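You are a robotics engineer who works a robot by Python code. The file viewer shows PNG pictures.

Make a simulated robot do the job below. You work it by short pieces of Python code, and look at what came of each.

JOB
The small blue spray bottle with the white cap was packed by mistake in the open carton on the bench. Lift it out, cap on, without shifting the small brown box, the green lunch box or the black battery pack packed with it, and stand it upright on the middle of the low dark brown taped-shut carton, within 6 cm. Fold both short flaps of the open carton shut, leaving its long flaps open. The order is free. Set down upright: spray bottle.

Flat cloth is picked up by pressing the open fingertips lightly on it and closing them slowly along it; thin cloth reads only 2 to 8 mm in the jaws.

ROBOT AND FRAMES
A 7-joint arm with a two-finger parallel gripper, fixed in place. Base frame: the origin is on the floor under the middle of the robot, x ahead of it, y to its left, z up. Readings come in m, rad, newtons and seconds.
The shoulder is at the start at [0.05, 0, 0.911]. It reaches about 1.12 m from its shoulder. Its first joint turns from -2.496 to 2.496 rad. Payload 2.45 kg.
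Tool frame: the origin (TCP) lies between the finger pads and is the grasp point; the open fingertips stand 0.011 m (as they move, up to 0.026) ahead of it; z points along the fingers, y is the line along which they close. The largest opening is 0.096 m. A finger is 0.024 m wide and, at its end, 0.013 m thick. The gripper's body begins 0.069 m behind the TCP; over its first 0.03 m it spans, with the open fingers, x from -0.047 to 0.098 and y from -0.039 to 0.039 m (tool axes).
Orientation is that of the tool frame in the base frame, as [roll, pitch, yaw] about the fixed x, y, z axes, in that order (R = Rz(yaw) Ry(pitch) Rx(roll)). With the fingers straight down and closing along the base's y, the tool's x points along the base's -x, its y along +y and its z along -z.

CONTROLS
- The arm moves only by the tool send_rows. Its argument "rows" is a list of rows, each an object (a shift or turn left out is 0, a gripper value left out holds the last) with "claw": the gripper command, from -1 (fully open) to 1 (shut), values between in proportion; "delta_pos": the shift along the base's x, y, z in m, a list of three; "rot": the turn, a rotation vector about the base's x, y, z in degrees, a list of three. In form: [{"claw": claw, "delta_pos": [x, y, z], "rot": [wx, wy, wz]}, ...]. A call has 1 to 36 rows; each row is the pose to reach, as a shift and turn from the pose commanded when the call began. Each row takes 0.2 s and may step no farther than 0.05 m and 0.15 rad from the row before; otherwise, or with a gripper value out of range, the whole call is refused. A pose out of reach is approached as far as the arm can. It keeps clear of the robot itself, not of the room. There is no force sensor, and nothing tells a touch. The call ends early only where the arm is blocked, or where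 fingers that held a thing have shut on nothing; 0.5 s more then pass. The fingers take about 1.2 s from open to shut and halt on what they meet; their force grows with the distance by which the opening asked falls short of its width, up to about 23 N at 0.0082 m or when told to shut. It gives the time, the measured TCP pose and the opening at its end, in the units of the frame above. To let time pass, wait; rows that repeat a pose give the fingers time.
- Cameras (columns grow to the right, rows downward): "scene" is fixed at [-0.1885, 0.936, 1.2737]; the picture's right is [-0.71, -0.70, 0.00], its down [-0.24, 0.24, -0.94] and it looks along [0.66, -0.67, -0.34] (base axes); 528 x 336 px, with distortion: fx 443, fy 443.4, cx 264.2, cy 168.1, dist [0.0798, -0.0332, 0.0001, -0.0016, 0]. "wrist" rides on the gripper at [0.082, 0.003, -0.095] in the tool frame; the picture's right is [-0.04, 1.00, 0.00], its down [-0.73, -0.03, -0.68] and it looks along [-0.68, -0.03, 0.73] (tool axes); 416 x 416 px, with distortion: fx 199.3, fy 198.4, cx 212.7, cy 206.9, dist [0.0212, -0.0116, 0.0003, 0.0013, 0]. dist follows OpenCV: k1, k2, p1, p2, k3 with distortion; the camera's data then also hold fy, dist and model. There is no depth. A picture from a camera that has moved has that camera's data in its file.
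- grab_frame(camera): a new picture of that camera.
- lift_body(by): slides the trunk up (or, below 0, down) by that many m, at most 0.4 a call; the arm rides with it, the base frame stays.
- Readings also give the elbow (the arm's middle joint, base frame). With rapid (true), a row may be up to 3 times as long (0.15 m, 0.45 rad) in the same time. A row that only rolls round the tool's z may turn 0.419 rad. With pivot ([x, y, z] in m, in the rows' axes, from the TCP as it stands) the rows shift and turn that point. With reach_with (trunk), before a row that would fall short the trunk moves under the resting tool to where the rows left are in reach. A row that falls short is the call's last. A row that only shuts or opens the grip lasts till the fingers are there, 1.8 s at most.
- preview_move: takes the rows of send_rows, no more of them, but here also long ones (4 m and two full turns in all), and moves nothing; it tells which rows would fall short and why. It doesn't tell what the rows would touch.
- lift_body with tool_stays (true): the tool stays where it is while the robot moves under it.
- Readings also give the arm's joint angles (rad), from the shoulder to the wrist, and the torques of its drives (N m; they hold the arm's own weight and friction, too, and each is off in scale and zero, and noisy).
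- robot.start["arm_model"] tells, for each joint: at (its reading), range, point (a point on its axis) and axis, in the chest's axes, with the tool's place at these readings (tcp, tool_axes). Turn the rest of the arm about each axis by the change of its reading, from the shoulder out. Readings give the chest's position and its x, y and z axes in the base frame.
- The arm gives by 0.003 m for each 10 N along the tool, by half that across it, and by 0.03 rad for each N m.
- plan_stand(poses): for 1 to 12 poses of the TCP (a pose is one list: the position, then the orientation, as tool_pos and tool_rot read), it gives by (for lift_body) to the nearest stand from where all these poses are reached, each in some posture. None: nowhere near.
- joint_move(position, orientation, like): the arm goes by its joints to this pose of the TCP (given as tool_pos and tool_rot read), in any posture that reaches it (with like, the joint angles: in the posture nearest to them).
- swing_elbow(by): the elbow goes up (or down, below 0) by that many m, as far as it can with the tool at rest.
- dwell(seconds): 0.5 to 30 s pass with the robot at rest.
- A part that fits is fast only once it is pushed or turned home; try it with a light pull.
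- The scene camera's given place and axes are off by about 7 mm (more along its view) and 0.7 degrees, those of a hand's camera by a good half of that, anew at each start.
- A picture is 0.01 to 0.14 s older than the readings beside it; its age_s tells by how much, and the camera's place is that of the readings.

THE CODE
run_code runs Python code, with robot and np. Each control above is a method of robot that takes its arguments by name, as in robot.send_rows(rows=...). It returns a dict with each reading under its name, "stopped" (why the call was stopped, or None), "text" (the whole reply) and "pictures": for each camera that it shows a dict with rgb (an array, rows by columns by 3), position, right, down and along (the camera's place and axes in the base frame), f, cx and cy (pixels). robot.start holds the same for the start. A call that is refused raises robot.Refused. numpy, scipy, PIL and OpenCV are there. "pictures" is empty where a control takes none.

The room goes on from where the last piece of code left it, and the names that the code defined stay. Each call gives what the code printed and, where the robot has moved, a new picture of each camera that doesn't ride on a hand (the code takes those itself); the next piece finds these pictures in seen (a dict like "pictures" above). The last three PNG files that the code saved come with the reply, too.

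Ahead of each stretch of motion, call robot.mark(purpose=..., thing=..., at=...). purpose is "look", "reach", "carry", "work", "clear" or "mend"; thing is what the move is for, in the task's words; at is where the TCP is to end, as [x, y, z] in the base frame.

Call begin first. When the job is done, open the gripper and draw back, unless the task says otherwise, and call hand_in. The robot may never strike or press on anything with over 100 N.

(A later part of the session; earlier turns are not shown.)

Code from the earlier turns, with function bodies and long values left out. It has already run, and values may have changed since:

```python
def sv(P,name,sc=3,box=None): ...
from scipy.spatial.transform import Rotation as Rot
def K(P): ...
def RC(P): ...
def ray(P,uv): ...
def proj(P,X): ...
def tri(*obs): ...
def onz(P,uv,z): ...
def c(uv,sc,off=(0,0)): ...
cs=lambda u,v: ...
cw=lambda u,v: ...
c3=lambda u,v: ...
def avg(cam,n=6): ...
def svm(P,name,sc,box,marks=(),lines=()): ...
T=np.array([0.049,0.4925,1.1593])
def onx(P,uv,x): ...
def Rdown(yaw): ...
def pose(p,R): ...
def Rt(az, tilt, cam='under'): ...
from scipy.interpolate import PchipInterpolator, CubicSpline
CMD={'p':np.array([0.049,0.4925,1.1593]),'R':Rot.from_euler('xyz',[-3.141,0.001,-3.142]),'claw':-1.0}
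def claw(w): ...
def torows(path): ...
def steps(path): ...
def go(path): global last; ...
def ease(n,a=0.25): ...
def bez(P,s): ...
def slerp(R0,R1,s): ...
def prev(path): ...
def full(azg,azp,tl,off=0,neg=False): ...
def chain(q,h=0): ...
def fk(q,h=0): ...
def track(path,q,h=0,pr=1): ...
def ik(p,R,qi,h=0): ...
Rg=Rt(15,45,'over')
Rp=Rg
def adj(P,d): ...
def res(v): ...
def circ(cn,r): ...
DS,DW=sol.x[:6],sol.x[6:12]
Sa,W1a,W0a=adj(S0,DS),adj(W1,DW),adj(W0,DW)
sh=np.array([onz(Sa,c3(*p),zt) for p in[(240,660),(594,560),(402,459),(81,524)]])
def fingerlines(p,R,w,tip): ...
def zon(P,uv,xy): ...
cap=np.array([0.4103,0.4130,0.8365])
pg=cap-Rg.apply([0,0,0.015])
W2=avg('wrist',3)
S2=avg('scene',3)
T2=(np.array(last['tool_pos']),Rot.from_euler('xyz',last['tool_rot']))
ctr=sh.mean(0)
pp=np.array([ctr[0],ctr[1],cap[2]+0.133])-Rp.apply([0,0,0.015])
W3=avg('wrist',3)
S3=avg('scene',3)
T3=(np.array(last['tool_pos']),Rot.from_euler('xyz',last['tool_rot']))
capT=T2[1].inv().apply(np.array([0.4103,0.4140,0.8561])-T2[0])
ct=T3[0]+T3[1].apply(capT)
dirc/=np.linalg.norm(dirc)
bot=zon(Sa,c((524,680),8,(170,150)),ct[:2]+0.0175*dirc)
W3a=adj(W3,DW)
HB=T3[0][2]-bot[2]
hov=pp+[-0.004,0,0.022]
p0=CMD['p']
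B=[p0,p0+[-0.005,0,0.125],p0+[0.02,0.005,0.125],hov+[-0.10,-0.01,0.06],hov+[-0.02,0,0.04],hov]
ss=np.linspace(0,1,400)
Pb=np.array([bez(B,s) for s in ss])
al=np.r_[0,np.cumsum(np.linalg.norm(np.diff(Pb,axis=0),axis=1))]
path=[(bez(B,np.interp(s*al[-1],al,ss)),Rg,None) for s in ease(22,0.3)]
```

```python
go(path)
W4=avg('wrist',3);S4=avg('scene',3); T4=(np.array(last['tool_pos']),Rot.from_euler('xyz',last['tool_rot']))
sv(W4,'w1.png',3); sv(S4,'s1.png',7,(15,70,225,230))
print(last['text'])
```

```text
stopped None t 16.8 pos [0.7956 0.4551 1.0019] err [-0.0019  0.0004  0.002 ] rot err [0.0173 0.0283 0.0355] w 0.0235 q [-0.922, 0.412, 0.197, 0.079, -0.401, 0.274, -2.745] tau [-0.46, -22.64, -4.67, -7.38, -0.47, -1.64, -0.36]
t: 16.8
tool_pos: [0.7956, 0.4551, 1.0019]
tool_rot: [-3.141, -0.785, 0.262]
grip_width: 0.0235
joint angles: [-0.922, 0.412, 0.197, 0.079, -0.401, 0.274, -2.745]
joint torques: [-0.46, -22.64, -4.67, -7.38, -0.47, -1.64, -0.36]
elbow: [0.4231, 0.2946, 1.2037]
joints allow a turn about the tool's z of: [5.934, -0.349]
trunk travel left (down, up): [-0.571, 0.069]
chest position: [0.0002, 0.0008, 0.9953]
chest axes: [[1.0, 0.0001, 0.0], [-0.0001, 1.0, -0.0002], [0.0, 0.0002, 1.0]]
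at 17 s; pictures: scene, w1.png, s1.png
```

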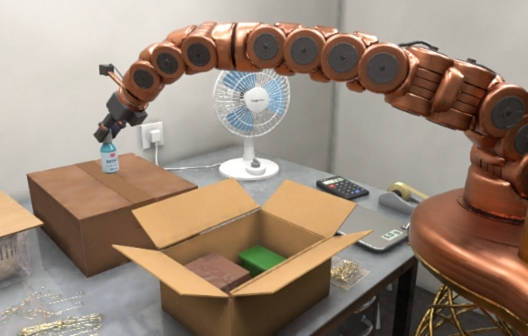

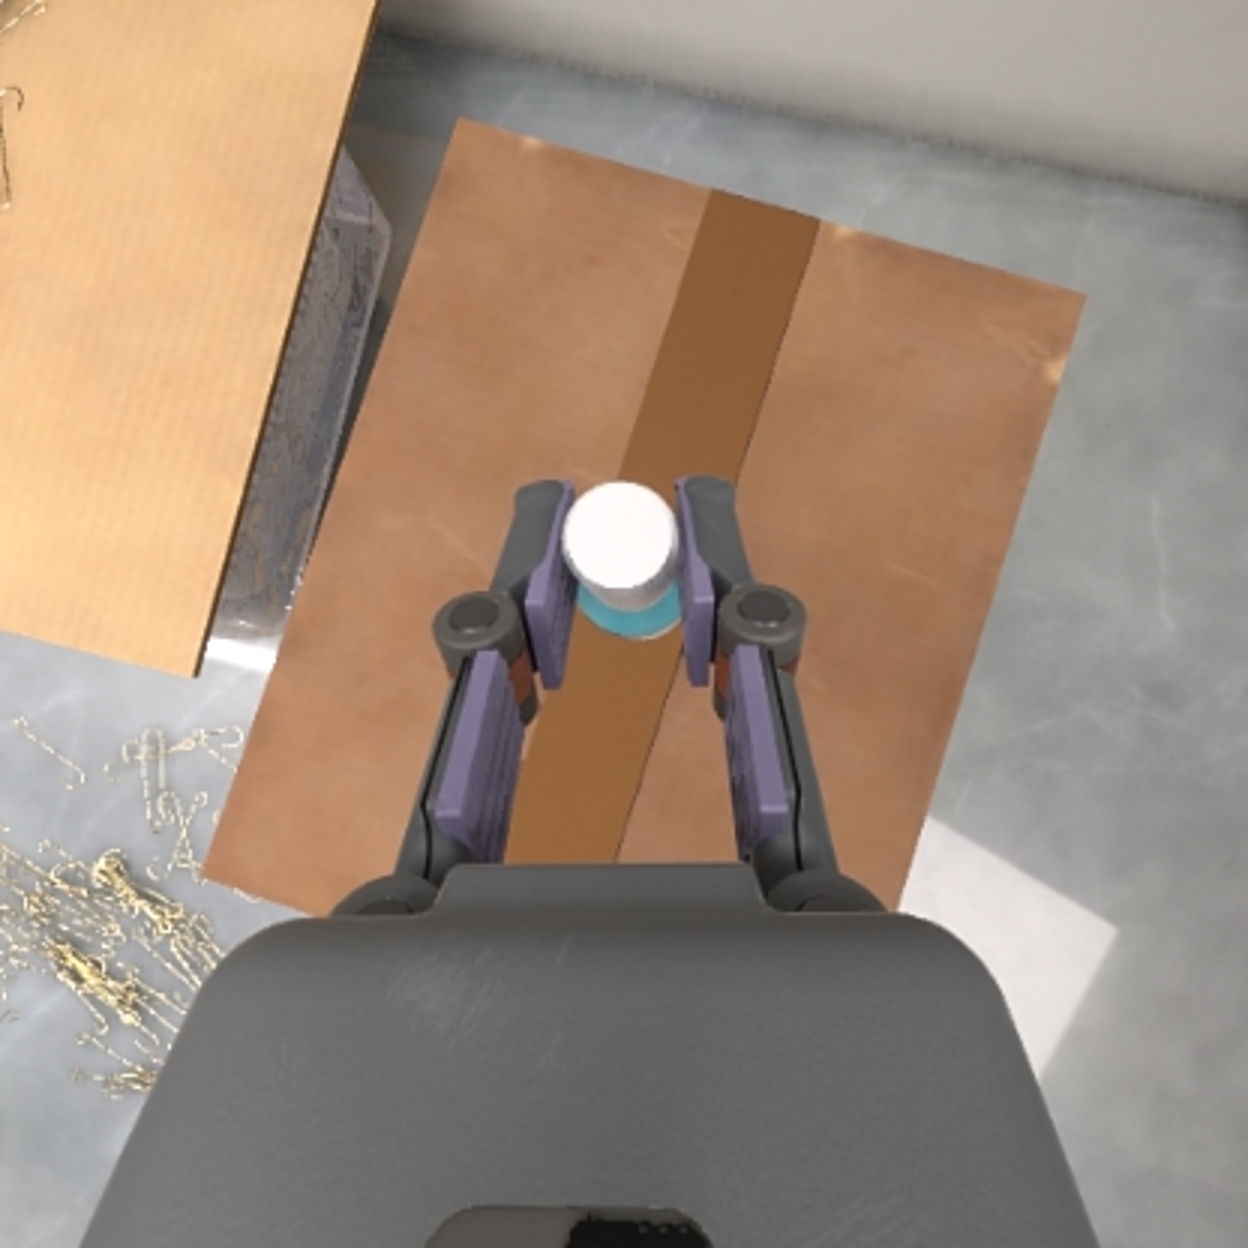

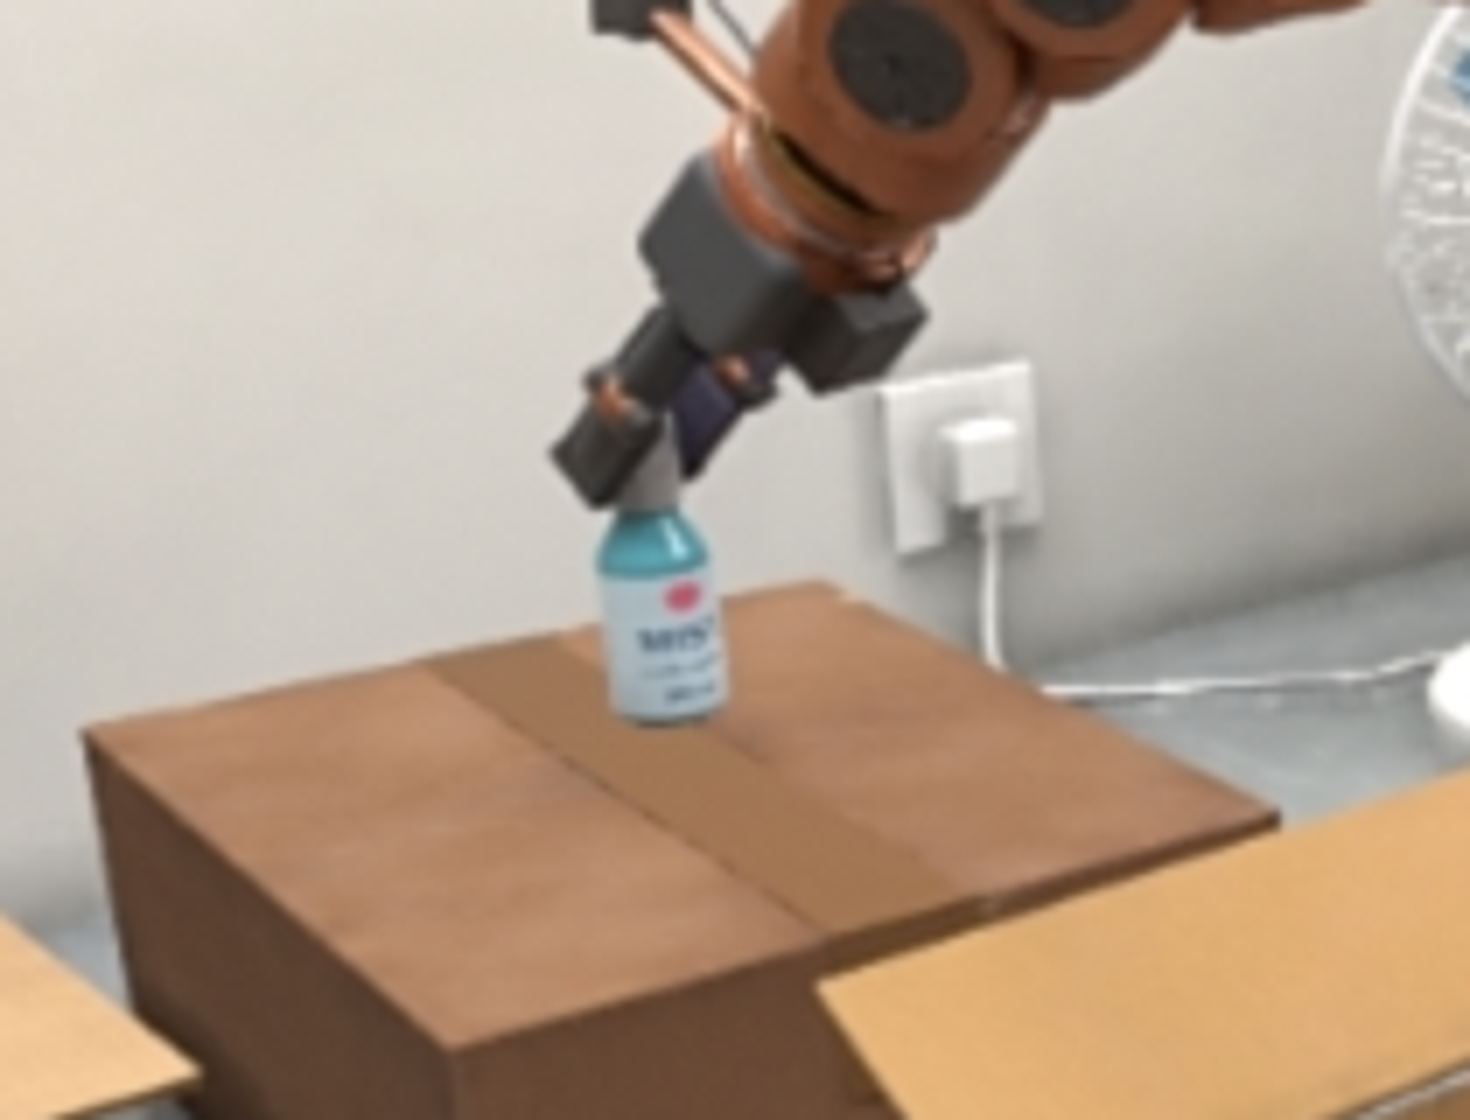

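```python
W4a=adj(W4,DW); c7=lambda u,v:c((u,v),7,(15,70))
cn=[tri((Sa,c7(*a)),(W4a,c3(*b))) for a,b in[((82,732),(459,117)),((826,577),(1087,294)),((452,1050),(202,877)),((414,660),(712,188)),((552,633),(821,220))]]
for x in cn: print(x)
mid=(cn[1][0]+cn[2][0])/2;print('mid',mid)
ct=T4[0]+T4[1].apply(capT)
dirc=Sa['position'][:2]-ct[:2];dirc/=np.linalg.norm(dirc)
bot=zon(Sa,c7(671,729),ct[:2]+0.0175*dirc);print(ct,bot,ct[:2]+0.0175*dirc,T4[0][2]-bot[2])
print([onz(W4a,c3(*b),0.8706) for b in[(459,117),(1087,294),(202,877)]])
svm(adj(S4,DS),'b.png',14,(85,115,140,190),[],[circ(ct-[0,0,.1147],.018),circ(ct-[0,0,.06],.0185)]+fingerlines(*T4,.0235,.026))
```

```text
(array([0.9939, 0.5851, 0.871 ]), [0.0014, 0.0014])
(array([0.9695, 0.3069, 0.8743]), [0.0001, 0.0001])
(array([0.6471, 0.6103, 0.8729]), [0.001, 0.001])
(array([0.9848, 0.4698, 0.8727]), [0.0021, 0.0021])
(array([0.9782, 0.4203, 0.8742]), [0.0004, 0.0004])
mid [0.8083 0.4586 0.8736]
[0.8064 0.457  1.0093] [0.7918 0.4671 0.8949] [0.7907 0.4646] 0.10704653158591815
[array([0.9929, 0.5839, 0.8706]), array([0.9722, 0.3048, 0.8706]), array([0.6456, 0.6108, 0.8706])]
at 17 s; pictures: b.png
```

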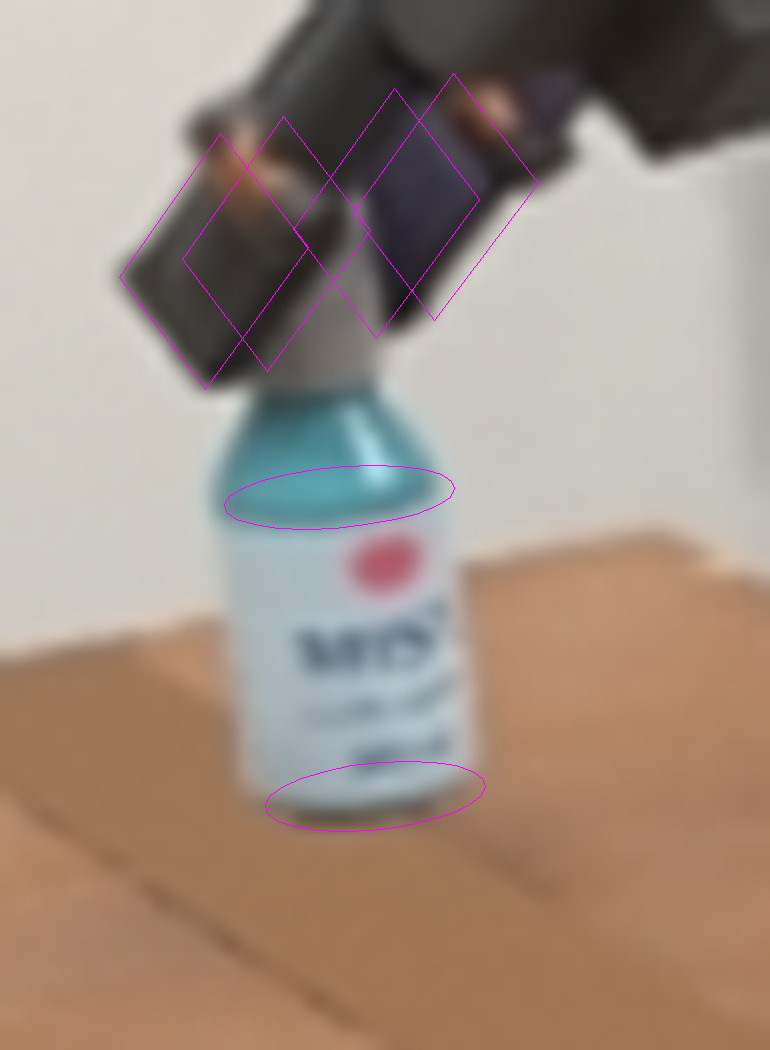

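```python
p0=CMD['p']; pp=p0+[0.001,0.001,-0.0245]
robot.mark(purpose='carry',thing='spray bottle',at=[float(t) for t in pp])
path=[(p0+(pp-p0)*s,Rg,None) for s in (0.2,0.5,0.76,0.92,1.0)]
go(path)
W5=avg('wrist',3);S5=avg('scene',3); T5=(np.array(last['tool_pos']),Rot.from_euler('xyz',last['tool_rot']))
W5a=adj(W5,DW); ct=T5[0]+T5[1].apply(capT)
sv(W5,'w1.png',3)
svm(adj(S5,DS),'b.png',14,(85,120,140,195),[],[circ(ct-[0,0,.1147],.018)])
```

```text
stopped None t 17.9 pos [0.7987 0.4569 0.9779] err [0.0002 0.0012 0.0025] rot err [ 0.1008 -0.1273  0.0761] w 0.0235 q [-0.918, 0.419, 0.197, 0.087, -0.41, 0.257, -2.724] tau [-0.92, -13.41, -4.34, -0.17, -0.28, 0.34, -0.29]
at 18 s; pictures: scene, w1.png, b.png
```

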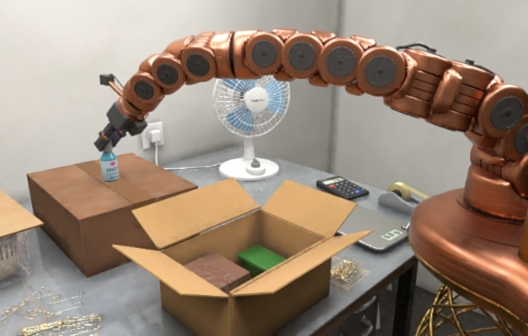

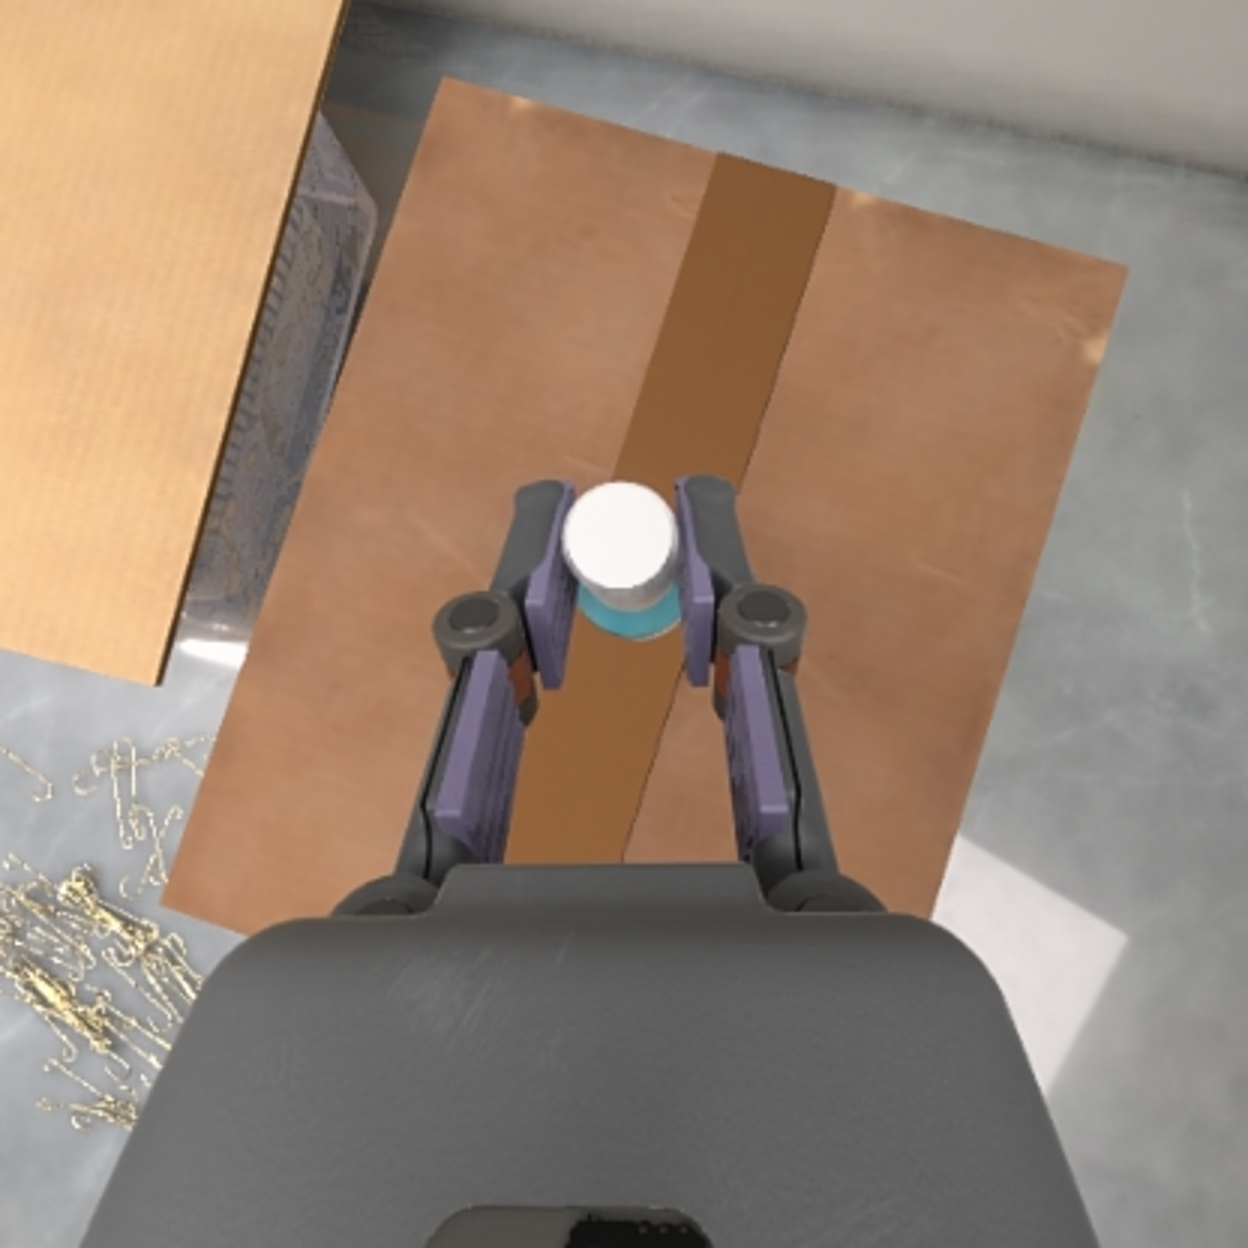

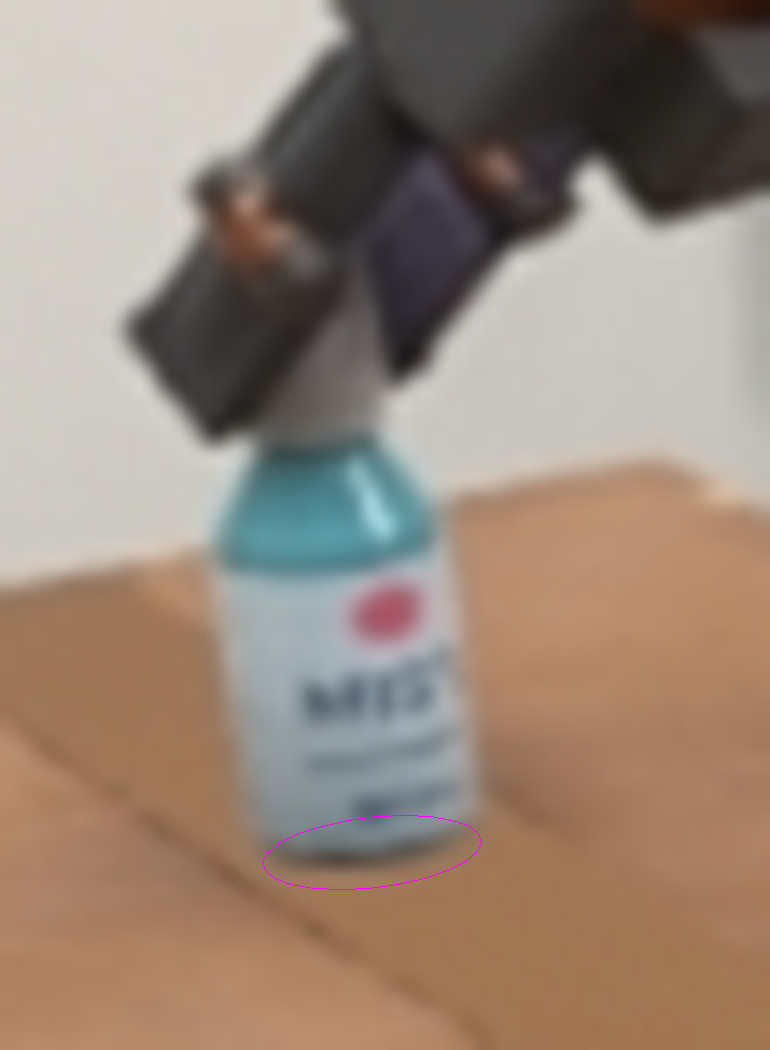

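```python
for nm,o in {'+hinge far':[(W3a,c3(302,413)),(W1a,c3(205,288)),(Sa,cs(300,456))],'+hinge near':[(W3a,c3(182,879)),(W1a,c3(45,887)),(Sa,cs(645,680))],
  '-hinge far':[(W3a,c3(935,561)),(W1a,c3(1010,475)),(Sa,cs(806,247))],'-tip near':[(W3a,c3(1160,1245)),(Sa,cs(1282,218))]}.items(): print(nm,tri(*o))
print(onz(Sa,cs(932,97),.908),onz(Sa,cs(1282,218),.908),onz(Sa,cs(62,427),.908),onz(Sa,cs(405,672),.908))
HY={1:0.558,-1:0.303}; HZ=0.859; FL=0.098; XF=0.353; TIP=0.0255
def Rlean(s,lam,fw=0,yaw=0): # s=+1: flap on +y side; tool z leans toward the carton's inside by lam
    return Rot.from_euler('x',-s*lam,degrees=True)*Rt(yaw,fw,'over')
def fold(s,phi,lam,off=0,ov=0.026):
    R=Rlean(s,lam); z=R.apply([0,0,1]); l=np.radians(lam); n=np.array([0,-s*np.cos(l),np.sin(l)])
    f=np.radians(phi); u=np.array([0,s*np.cos(f),np.sin(f)]); m=np.array([0,s*np.sin(f),-np.cos(f)]) # outer face normal
    H=np.array([XF,HY[s],HZ]); rr=0.005
    if phi<=90-lam: tip=H+FL*u-(0.013+0.0015+off)*n+ov*z
    else:
        cc=H+(FL-ov+rr)*u+(rr+0.0015+off)*m; tip=cc-(0.013-rr)*n+rr*z
    return tip-TIP*z,R
print(Rlean(1,25).apply([0,0,1]))
def lamf(phi): return float(np.interp(phi,[29,90,180],[25,22,5]))
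for s in(1,-1):
    for phi in (29,50,65,90,120,150,180,190): print(s,phi,fold(s,phi,lamf(phi))[0])
pa,Ra=fold(1,29,25,0.014); pb,Rb=fold(-1,29,25,0.014)
p0=CMD['p']
test=[(p0+[-.05,-.013,.05],Rg,None),(np.array([.55,.58,1.03]),slerp(Rg,Ra,.5),None),(pa+[0,.03,.07],Ra,None),(pa,Ra,None)]+[(*fold(1,f,lamf(f)),None) for f in (50,70,90,120,150,180,195)]
test+=[(np.array([XF,.4,.98]),Rlean(1,-5),None),(pb+[0,-.03,.07],Rb,None),(pb,Rb,None)]+[(*fold(-1,f,lamf(f)),None) for f in (50,70,90,120,150,180,195)]
print(prev(test)); _=track(test,np.array(last['joint angles']))
```

```text
+hinge far (array([0.447 , 0.5575, 0.8602]), [0.0018, 0.0009, 0.0013])
+hinge near (array([0.2576, 0.5578, 0.8607]), [0.0022, 0.0003, 0.0025])
-hinge far (array([0.4444, 0.3033, 0.8602]), [0.0012, 0.0016, 0.0004])
-tip near (array([0.2558, 0.2209, 0.9094]), [0.002, 0.002])
[0.4449 0.2204 0.908 ] [0.2562 0.2222 0.908 ] [0.4471 0.6441 0.908 ] [0.2582 0.6453 0.908 ]
[ 0.     -0.4226 -0.9063]
1 29 [0.353  0.6566 0.8999]
1 50 [0.353  0.634  0.9277]
1 65 [0.353  0.6125 0.9416]
1 90 [0.353  0.5796 0.952 ]
1 120 [0.353  0.5386 0.9464]
1 150 [0.353  0.5062 0.9218]
1 180 [0.353  0.4908 0.8852]
1 190 [0.353  0.4908 0.8718]
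-1 29 [0.353  0.2044 0.8999]
-1 50 [0.353  0.227  0.9277]
-1 65 [0.353  0.2485 0.9416]
-1 90 [0.353  0.2814 0.952 ]
-1 120 [0.353  0.3224 0.9464]
-1 150 [0.353  0.3548 0.9218]
-1 180 [0.353  0.3702 0.8852]
-1 190 [0.353  0.3702 0.8718]
would fall short: row 2, 3, 4, 5, 6, 7, 14 (row 2: the arm can't take that pose from this posture; short by 0.035 m and 0.07 rad; another posture of the arm reaches the last pose; with reach_with the robot looks for a place from which the rows are in reach)
1 [-0.97  0.32  0.22  0.19 -0.68  0.23 -2.52] 0.0 0.0
2 [-1.    0.47 -0.03 -0.09 -0.45  0.64 -2.42] 0.0024 0.062
3 [-1.22  0.5  -0.01 -0.1  -0.19  0.67 -2.02] 0.0178 0.461
4 [-1.21  0.53 -0.01 -0.1  -0.19  0.68 -2.02] 0.0124 0.322
5 [-1.2   0.48 -0.   -0.05 -0.19  0.68 -2.03] 0.0078 0.232
6 [-1.2   0.45  0.01 -0.01 -0.19  0.68 -2.04] 0.0051 0.161
7 [-1.19  0.43  0.01  0.02 -0.18  0.68 -2.05] 0.0027 0.09
8 [-1.18  0.36  0.04  0.13 -0.16  0.6  -2.04] 0.0 0.0
9 [-1.15  0.3   0.06  0.24 -0.16  0.48 -2.04] 0.0 0.0
10 [-1.12  0.28  0.07  0.31 -0.16  0.38 -2.05] 0.0 0.0
11 [-1.11  0.29  0.06  0.32 -0.15  0.36 -2.05] 0.0 0.0
12 [-0.98  0.14  0.1   0.43 -0.16  0.32 -2.16] 0.0 0.0
13 [-0.13  0.02  0.31  0.63 -0.36  0.18 -2.76] 0.0 0.0
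14 [-0.21  0.09  0.23  0.65 -0.07  0.08 -3.  ] 0.0003 0.008
15 [-0.35  0.06  0.2   0.62  0.02  0.11 -2.91] 0.0 0.0
16 [-0.46  0.05  0.17  0.6   0.09  0.13 -2.84] 0.0 0.0
17 [-0.55  0.06  0.14  0.59  0.14  0.14 -2.79] 0.0 0.0
18 [-0.7   0.09  0.07  0.55  0.19  0.17 -2.65] 0.0 0.0
19 [-0.79  0.13  0.01  0.51  0.21  0.2  -2.53] 0.0 0.0
20 [-0.83  0.17 -0.03  0.49  0.2   0.21 -2.44] 0.0 0.0
21 [-0.83  0.18 -0.03  0.49  0.2   0.19 -2.44] 0.0 0.0
at 18 s; pictures: scene
```

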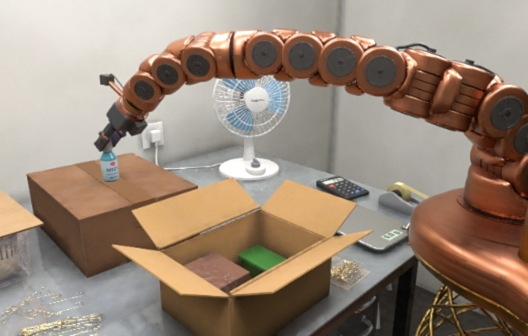

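```python
HZ=0.860
def fold(s,phi,lam,fw=0,off=0,ov=0.026,xf=None):
    # worked out in the y-z plane; 'low' is the lowest corner of the shut fingertips
    R=Rlean(s,lam,fw); l=np.radians(lam); z=np.array([0,-s*np.sin(l),-np.cos(l)]); n=np.array([0,-s*np.cos(l),np.sin(l)])
    f=np.radians(phi); u=np.array([0,s*np.cos(f),np.sin(f)]); m=np.array([0,s*np.sin(f),-np.cos(f)])
    H=np.array([xf or XF,HY[s],HZ]); rr=0.005
    if phi<=90-lam: low=H+FL*u-(0.013+0.0015+off)*n+ov*z
    else:
        cc=H+(FL-ov+rr)*u+(rr+0.0015+off)*m; low=cc-(0.013-rr)*n+rr*z
    return low-R.apply([-0.011*np.clip(fw/8,-1,1),0,TIP]),R
qq=np.array([-1.3,.35,0,.15,-.6,.55,-1.7])
for lam in (10,15,20,25):
  for fw in (20,30,40):
    pa,Ra=fold(1,29,lam,fw,0.014,xf=.345)
    print(lam,fw,*ik(pa+[-.01,.022,.05],Ra,qq))
for lam in (15,20,25):
  for fw in (0,-10):
    pa,Ra=fold(-1,29,lam,fw,0.014)
    print(lam,fw,*ik(pa+[0,-.022,.05],Ra,np.array([-.5,.05,0,.6,0,.15,-2.6])),ik(pa,Ra,np.array([-.5,.05,0,.6,0,.15,-2.6]))[0])
```

```text
10 20 [-1.3075  0.5051 -0.027  -0.0933 -0.4201  0.6535 -1.9989] 0.0036490542913229147 0.09484841668499114
10 30 [-1.3643  0.5124 -0.0354 -0.0861 -0.5894  0.6449 -1.9832] 0.0014415608743122178 0.03757213597517568
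10 40 [-1.4174  0.482  -0.037  -0.0106 -0.719   0.5927 -1.8548] 2.798119388480177e-05 0.0007493828329032038
15 20 [-1.3169  0.5079 -0.0289 -0.0929 -0.4529  0.6558 -2.029 ] 0.006083562111563284 0.1580640148788371
15 30 [-1.3719  0.516  -0.0369 -0.0865 -0.6181  0.6476 -2.025 ] 0.0036970649519286317 0.0962788856272719
15 40 [-1.4231  0.5269 -0.0431 -0.0785 -0.7797  0.6385 -2.0028] 0.0014161011560979262 0.03697433649808176
20 20 [-1.3266  0.5108 -0.0309 -0.0922 -0.4876  0.658  -2.0613] 0.00846731691698371 0.2199107641429209
20 30 [-1.38    0.5193 -0.0384 -0.0858 -0.6486  0.6496 -2.0673] 0.005893632917797389 0.15341919613731142
20 40 [-1.4292  0.5308 -0.0442 -0.0788 -0.8056  0.641  -2.056 ] 0.003357073846531739 0.08757991692685757
25 20 [-1.3369  0.5138 -0.0329 -0.0912 -0.5244  0.6602 -2.096 ] 0.010796499970731779 0.2802843458929934
25 30 [-1.3886  0.5227 -0.0399 -0.0848 -0.6817  0.6515 -2.1113] 0.008026569091048453 0.20885736023298415
25 40 [-1.4358  0.5345 -0.0453 -0.078  -0.8337  0.643  -2.1091] 0.005231469868786524 0.13641011221936153
15 0 [-0.3078  0.0271  0.1329  0.6133 -0.0263  0.1771 -2.8434] 1.5506961736759685e-06 8.065252740289615e-05 [-0.3647  0.0717  0.1366  0.627  -0.0508  0.111  -2.7996]
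15 -10 [-0.3006  0.058   0.147   0.5738  0.0087  0.2569 -2.9075] 2.034891352510039e-06 9.310568288999649e-05 [-0.3529  0.0988  0.1566  0.5867 -0.0046  0.1957 -2.8866]
20 0 [-0.2309  0.0299  0.1822  0.6239 -0.0432  0.1611 -2.9194] 2.137566068698326e-06 0.0001139091761279064 [-0.2872  0.0759  0.1892  0.6382 -0.0926  0.0929 -2.8682]
20 -10 [-0.2401  0.0602  0.1878  0.5832  0.0043  0.2432 -2.985 ] 2.088861811924723e-06 0.00010747303176946968 [-0.2925  0.1021  0.2018  0.5963 -0.0237  0.1805 -2.9644]
25 0 [-0.1505  0.0364  0.2329  0.6339 -0.066   0.148  -2.9962] 2.7692672161177985e-06 0.0001490311966458664 [-0.2102  0.0849  0.2324  0.6458 -0.0652  0.0823 -3.002 ]
25 -10 [-0.1823  0.0652  0.256   0.5917 -0.0841  0.2321 -3.002 ] 2.7604514001822493e-06 0.00015315008673381654 [-0.2313  0.1086  0.2611  0.6049 -0.0994  0.1687 -3.002 ]
at 18 s; pictures: none, as the robot has not moved
```

```python
def f1(phi,off=0):
    lam=float(np.interp(phi,[29,90,180],[14,16,6])); fw=float(np.interp(phi,[29,60,170],[45,40,14])); xf=float(np.interp(phi,[29,180],[.31,.315]))
    return fold(1,phi,lam,fw,off,ov=0.022,xf=xf)
def spline(P,n,a=0.3,w=None):
    P=np.array(P); d=np.r_[0,np.cumsum(np.linalg.norm(np.diff(P,axis=0),axis=1)**0.75)]; d/=d[-1]
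    cs_=CubicSpline(d,P,bc_type='natural'); s=ease(n,a); return cs_(s),s,d
sm=lambda s,a,b:(lambda t:t*t*(3-2*t))(np.clip((s-a)/(b-a),0,1))
pa,Ra=f1(29,0.012); print(pa,pa+Ra.apply([-.011,0,TIP]))
p0=CMD['p']; pr=p0+[-.075,-.012,.035]
P,s_,d=spline([p0,pr,[.53,.56,1.0],pa+[.03,.0,.062],pa+[0.002,.008,.025],pa],24,0.25)
pathA=[(p0,Rg,claw(0.05))]+[(p,slerp(Rg,Ra,sm(s,d[1],.9)),claw(0.05)+(1-claw(0.05))*sm(s,d[1]+.05,.7)) for p,s in zip(P,s_)]
for p,R,cl in pathA: print((p+R.apply([-.011,0,TIP])).round(3),round(cl,2))
print(steps(pathA),prev(pathA+[(*f1(f),None) for f in (29,40,55,70,90,120,150,180,195)]))
_=track(pathA+[(*f1(f),None) for f in (29,40,55,70,90,120,150,180,195)],np.array(last['joint angles']),pr=2)
```

```text
[0.2997 0.6703 0.9048] [0.31   0.6641 0.8798]
[0.808 0.458 0.95 ] -0.04
[0.805 0.457 0.951] -0.04
[0.796 0.454 0.957] -0.04
[0.782 0.45  0.965] -0.04
[0.763 0.447 0.974] -0.04
[0.74  0.446 0.983] -0.04
[0.715 0.451 0.988] -0.04
[0.688 0.462 0.99 ] -0.02
[0.659 0.477 0.989] 0.05
[0.63  0.497 0.985] 0.16
[0.599 0.518 0.981] 0.31
[0.567 0.541 0.977] 0.47
[0.535 0.563 0.974] 0.63
[0.501 0.584 0.972] 0.77
[0.467 0.603 0.971] 0.89
[0.434 0.62  0.969] 0.97
[0.403 0.636 0.965] 1.0
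[0.375 0.649 0.959] 1.0
[0.35  0.66  0.948] 1.0
[0.33  0.668 0.934] 1.0
[0.317 0.672 0.916] 1.0
[0.311 0.671 0.901] 1.0
[0.31  0.668 0.889] 1.0
[0.31  0.665 0.882] 1.0
[0.31  0.664 0.88 ] 1.0
(np.float64(0.04028058991560728), 0.03676239659717133) every row is in reach
1 [-0.9   0.41  0.18  0.1  -0.42  0.25 -2.7 ] 0.0 0.0
3 [-0.87  0.39  0.17  0.14 -0.49  0.23 -2.63] 0.0 0.0
5 [-0.86  0.33  0.15  0.21 -0.65  0.2  -2.46] 0.0 0.0
7 [-0.82  0.29  0.09  0.27 -0.77  0.19 -2.23] 0.0 0.0
9 [-0.85  0.27  0.02  0.3  -0.83  0.2  -2.02] 0.0 0.0
11 [-0.94  0.27 -0.02  0.3  -0.83  0.25 -1.87] 0.0 0.0
13 [-1.07  0.3  -0.04  0.27 -0.81  0.32 -1.79] 0.0 0.0
15 [-1.2   0.33 -0.05  0.22 -0.78  0.4  -1.76] 0.0 0.0
17 [-1.32  0.37 -0.04  0.15 -0.77  0.48 -1.76] 0.0 0.0
19 [-1.42  0.42 -0.04  0.09 -0.78  0.55 -1.77] 0.0 0.0
21 [-1.48  0.45 -0.03  0.06 -0.79  0.57 -1.75] 0.0 0.0
23 [-1.49  0.45 -0.03  0.08 -0.78  0.55 -1.68] 0.0 0.0
25 [-1.5   0.45 -0.02  0.1  -0.79  0.53 -1.65] 0.0 0.0
27 [-1.5   0.41 -0.01  0.14 -0.76  0.52 -1.63] 0.0 0.0
29 [-1.49  0.35  0.01  0.19 -0.69  0.5  -1.65] 0.0 0.0
31 [-1.42  0.27  0.06  0.29 -0.59  0.44 -1.66] 0.0 0.0
33 [-1.31  0.24  0.11  0.37 -0.53  0.32 -1.68] 0.0 0.0
at 18 s; pictures: scene
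```

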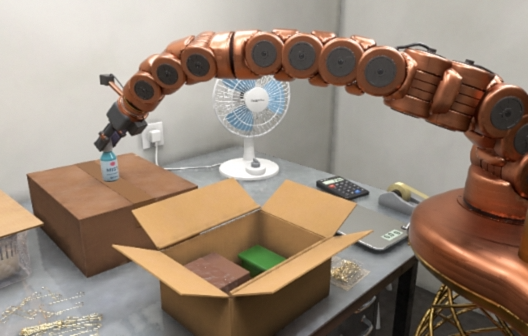

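```python
p0=CMD['p']; pr=p0+[-.07,-.017,.035]
robot.mark(purpose='clear',thing='spray bottle',at=[float(t) for t in pr])
go([(p0,Rg,claw(0.055))]+[(p0+(pr-p0)*s,Rg,None) for s in (0.1,0.35,0.68,1.0)])
P,s_,d=spline([pr,[.53,.565,1.003],pa+[.03,.0,.062],pa+[0.002,.008,.025],pa],17,0.22)
pathA=[(p,slerp(Rg,Ra,sm(s,0,.9)),claw(0.055)+(1-claw(0.055))*sm(s,0.02,.7)) for p,s in zip(P,s_)]
print(steps(pathA))
assert last['stopped'] is None and steps(pathA)[0]<.05
robot.mark(purpose='reach',thing='left short flap of the open carton',at=[float(t) for t in pa])
go(pathA)
def look(box=(60,120,390,336),sc=4):
    global W,S,T
    W=adj(avg('wrist',2),DW);S=adj(avg('scene',3),DS); T=(np.array(last['tool_pos']),Rot.from_euler('xyz',last['tool_rot']))
    sv(W,'w1.png',2); sv(S,'s1.png',sc,box)
look()
```

```text
stopped None t 20.1 pos [0.7279 0.4411 1.0115] err [-0.0006  0.0024  0.0011] rot err [ 0.2085 -0.2171  0.1574] w 0.0552 q [-1.108, 0.304, 0.323, 0.209, -0.901, 0.209, -2.417] tau [-0.5, -17.32, -7.44, -4.9, -0.74, -1.49, -0.26]
(np.float64(0.045104092711564354), 0.041573183334463075)
stopped None t 23.9 pos [0.2993 0.6702 0.9057] err [-0.0004 -0.0001  0.0009] rot err [ 0.1365 -0.3136  0.3209] w 0.0 q [-1.665, 0.457, 0.094, 0.082, -0.845, 0.529, -1.707] tau [-0.44, -20.35, -2.42, -5.31, -2.11, -0.1, -0.3]
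at 24 s; pictures: scene, w1.png, s1.png
```

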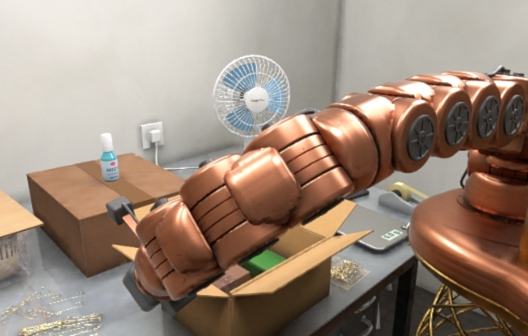

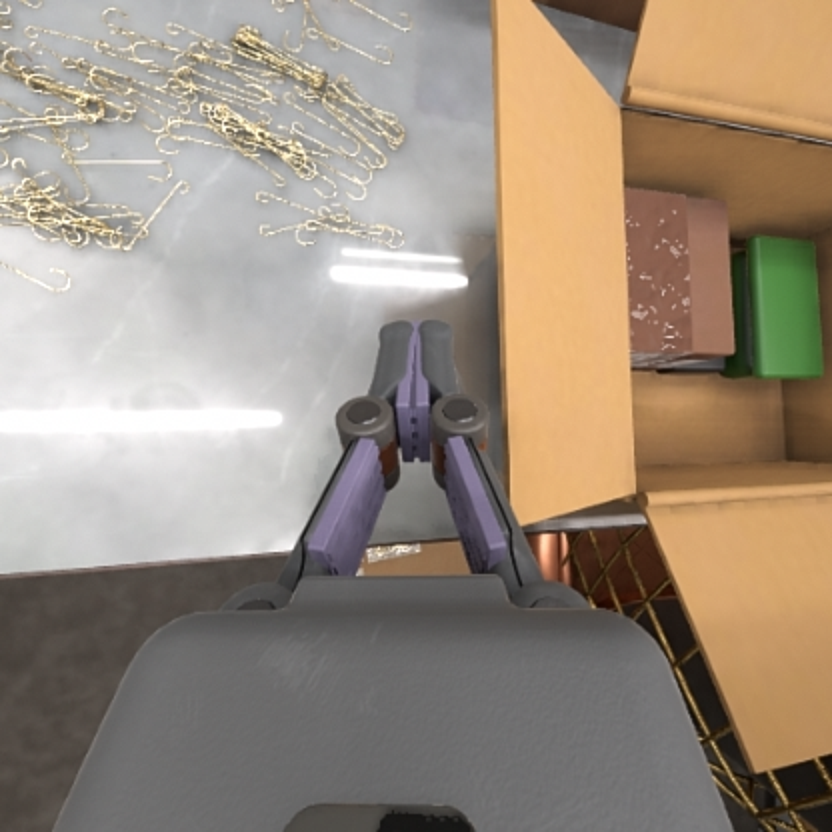

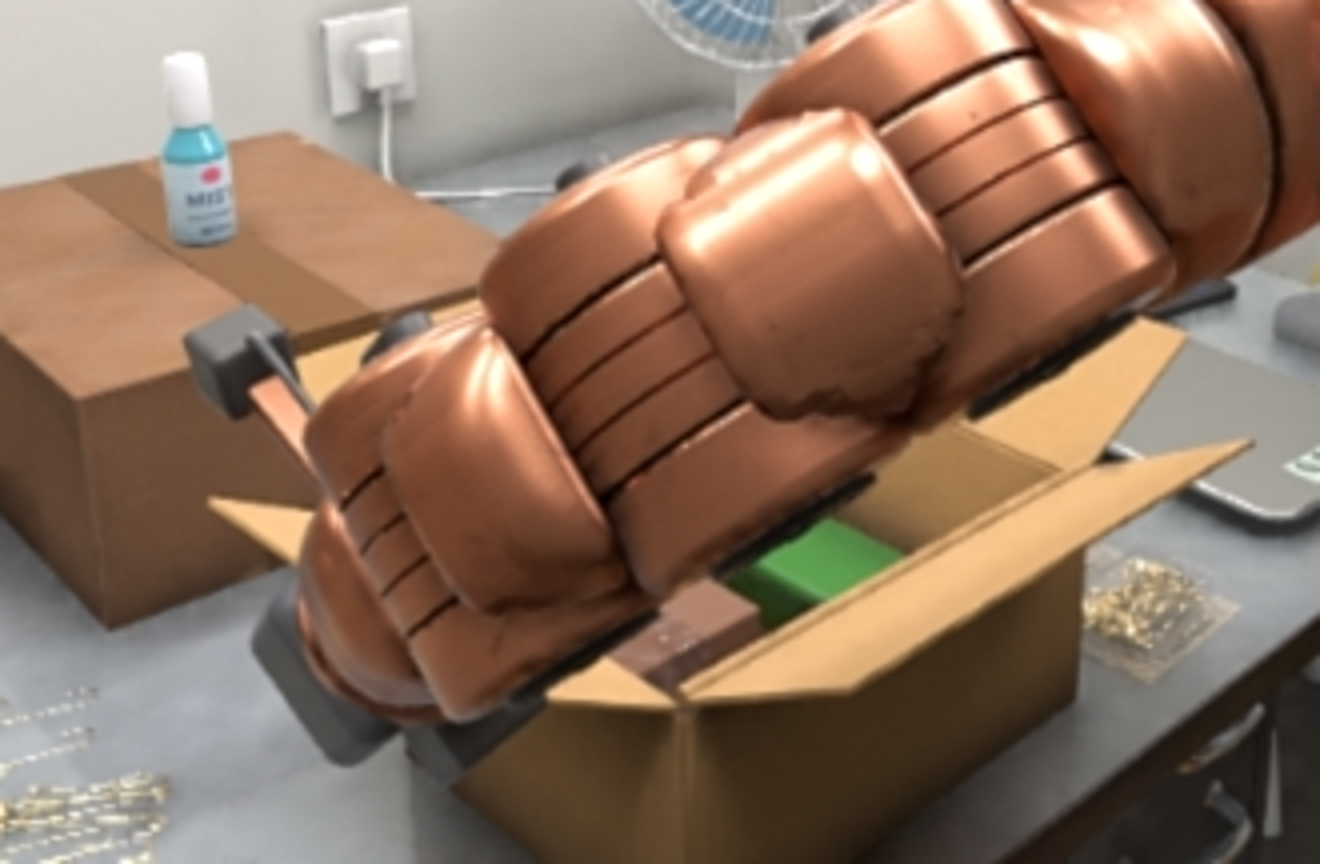

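```python
robot.mark(purpose='work',thing='left short flap of the open carton',at=[float(t) for t in f1(186)[0]])
path=[(*f1(29,0.006),None),(*f1(31),None)]+[(*f1(f),None) for f in (38,47,57,68,80,92,103)]
print(steps(path)); go(path); look()
```

```text
(np.float64(0.018914826805145196), 0.05014161388852678)
stopped None t 26.2 pos [0.3103 0.5614 0.9619] err [0.001  0.0019 0.0017] rot err [-0.0075  0.1396 -0.0595] w 0.0 q [-1.553, 0.298, 0.122, 0.243, -0.717, 0.482, -1.672] tau [-1.16, -19.4, -4.82, -3.28, -1.32, -0.32, -0.32]
at 26 s; pictures: scene, w1.png, s1.png
```

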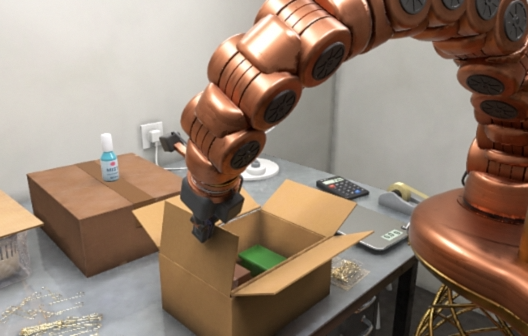

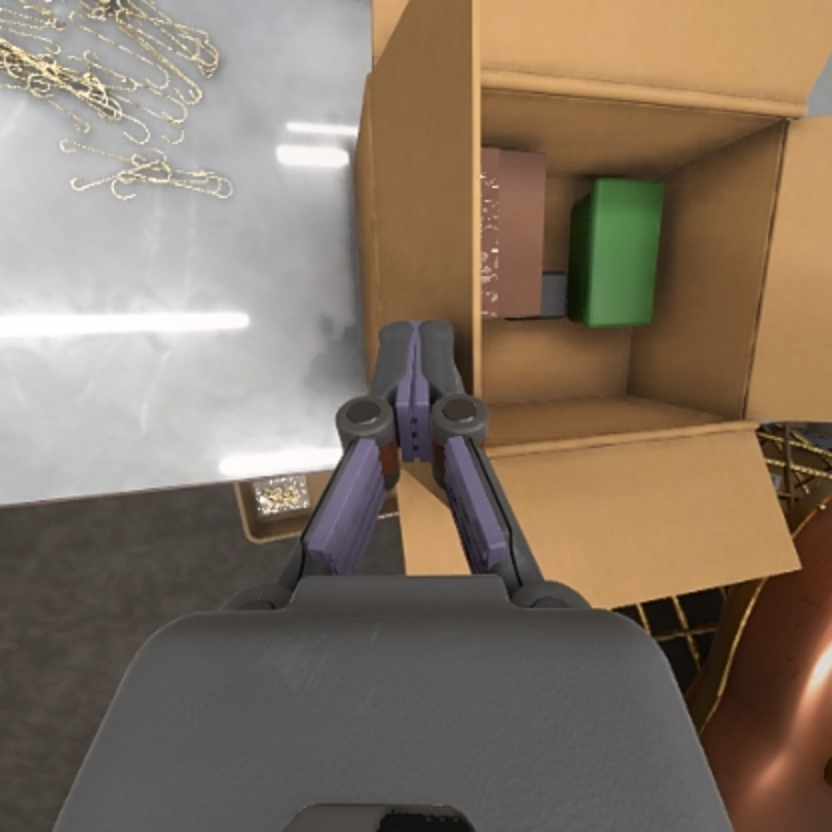

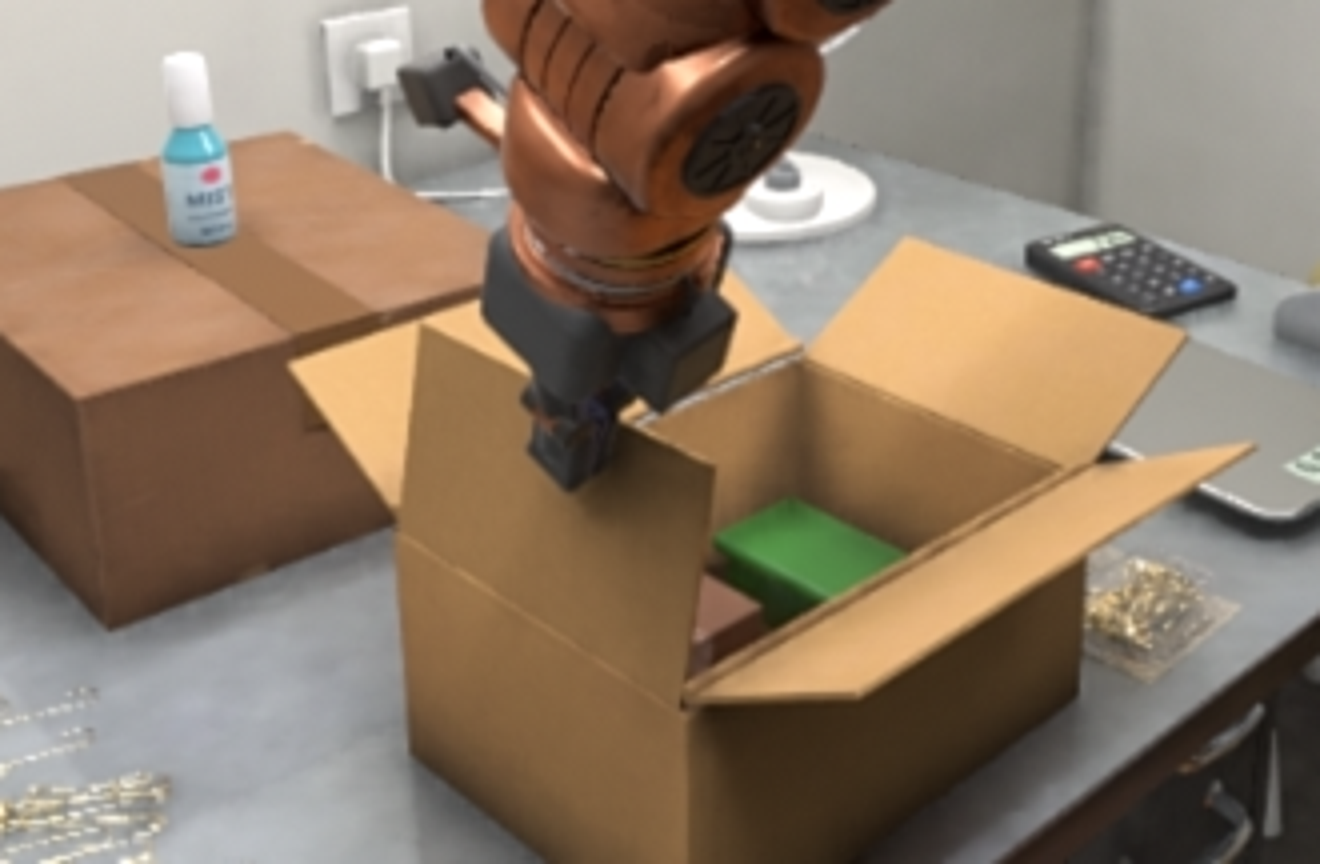

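```python
path=[(*f1(f),None) for f in (111,122,134,146,157,167,175,180,183)]
print(steps(path)); go(path); look()
def flaplines(s,phi):
    f=np.radians(phi); u=np.array([0,s*np.cos(f),np.sin(f)])*FL
    a=np.array([.258,HY[s],HZ]);b=np.array([.446,HY[s],HZ]); return [a,b,b+u,a+u,a]
svm(S,'b.png',6,(120,180,350,320),[],[flaplines(1,180)])
```

```text
(np.float64(0.017317814997990445), 0.05469978094394007)
stopped None t 28.1 pos [0.3185 0.4866 0.8899] err [-0.001  -0.0005  0.0062] rot err [-0.2036 -0.064   0.1177] w 0.0 q [-1.459, 0.237, 0.255, 0.36, -0.766, 0.351, -1.616] tau [0.48, 7.64, -0.59, 11.22, 0.35, 0.24, -0.34]
at 28 s; pictures: scene, w1.png, s1.png, b.png
```

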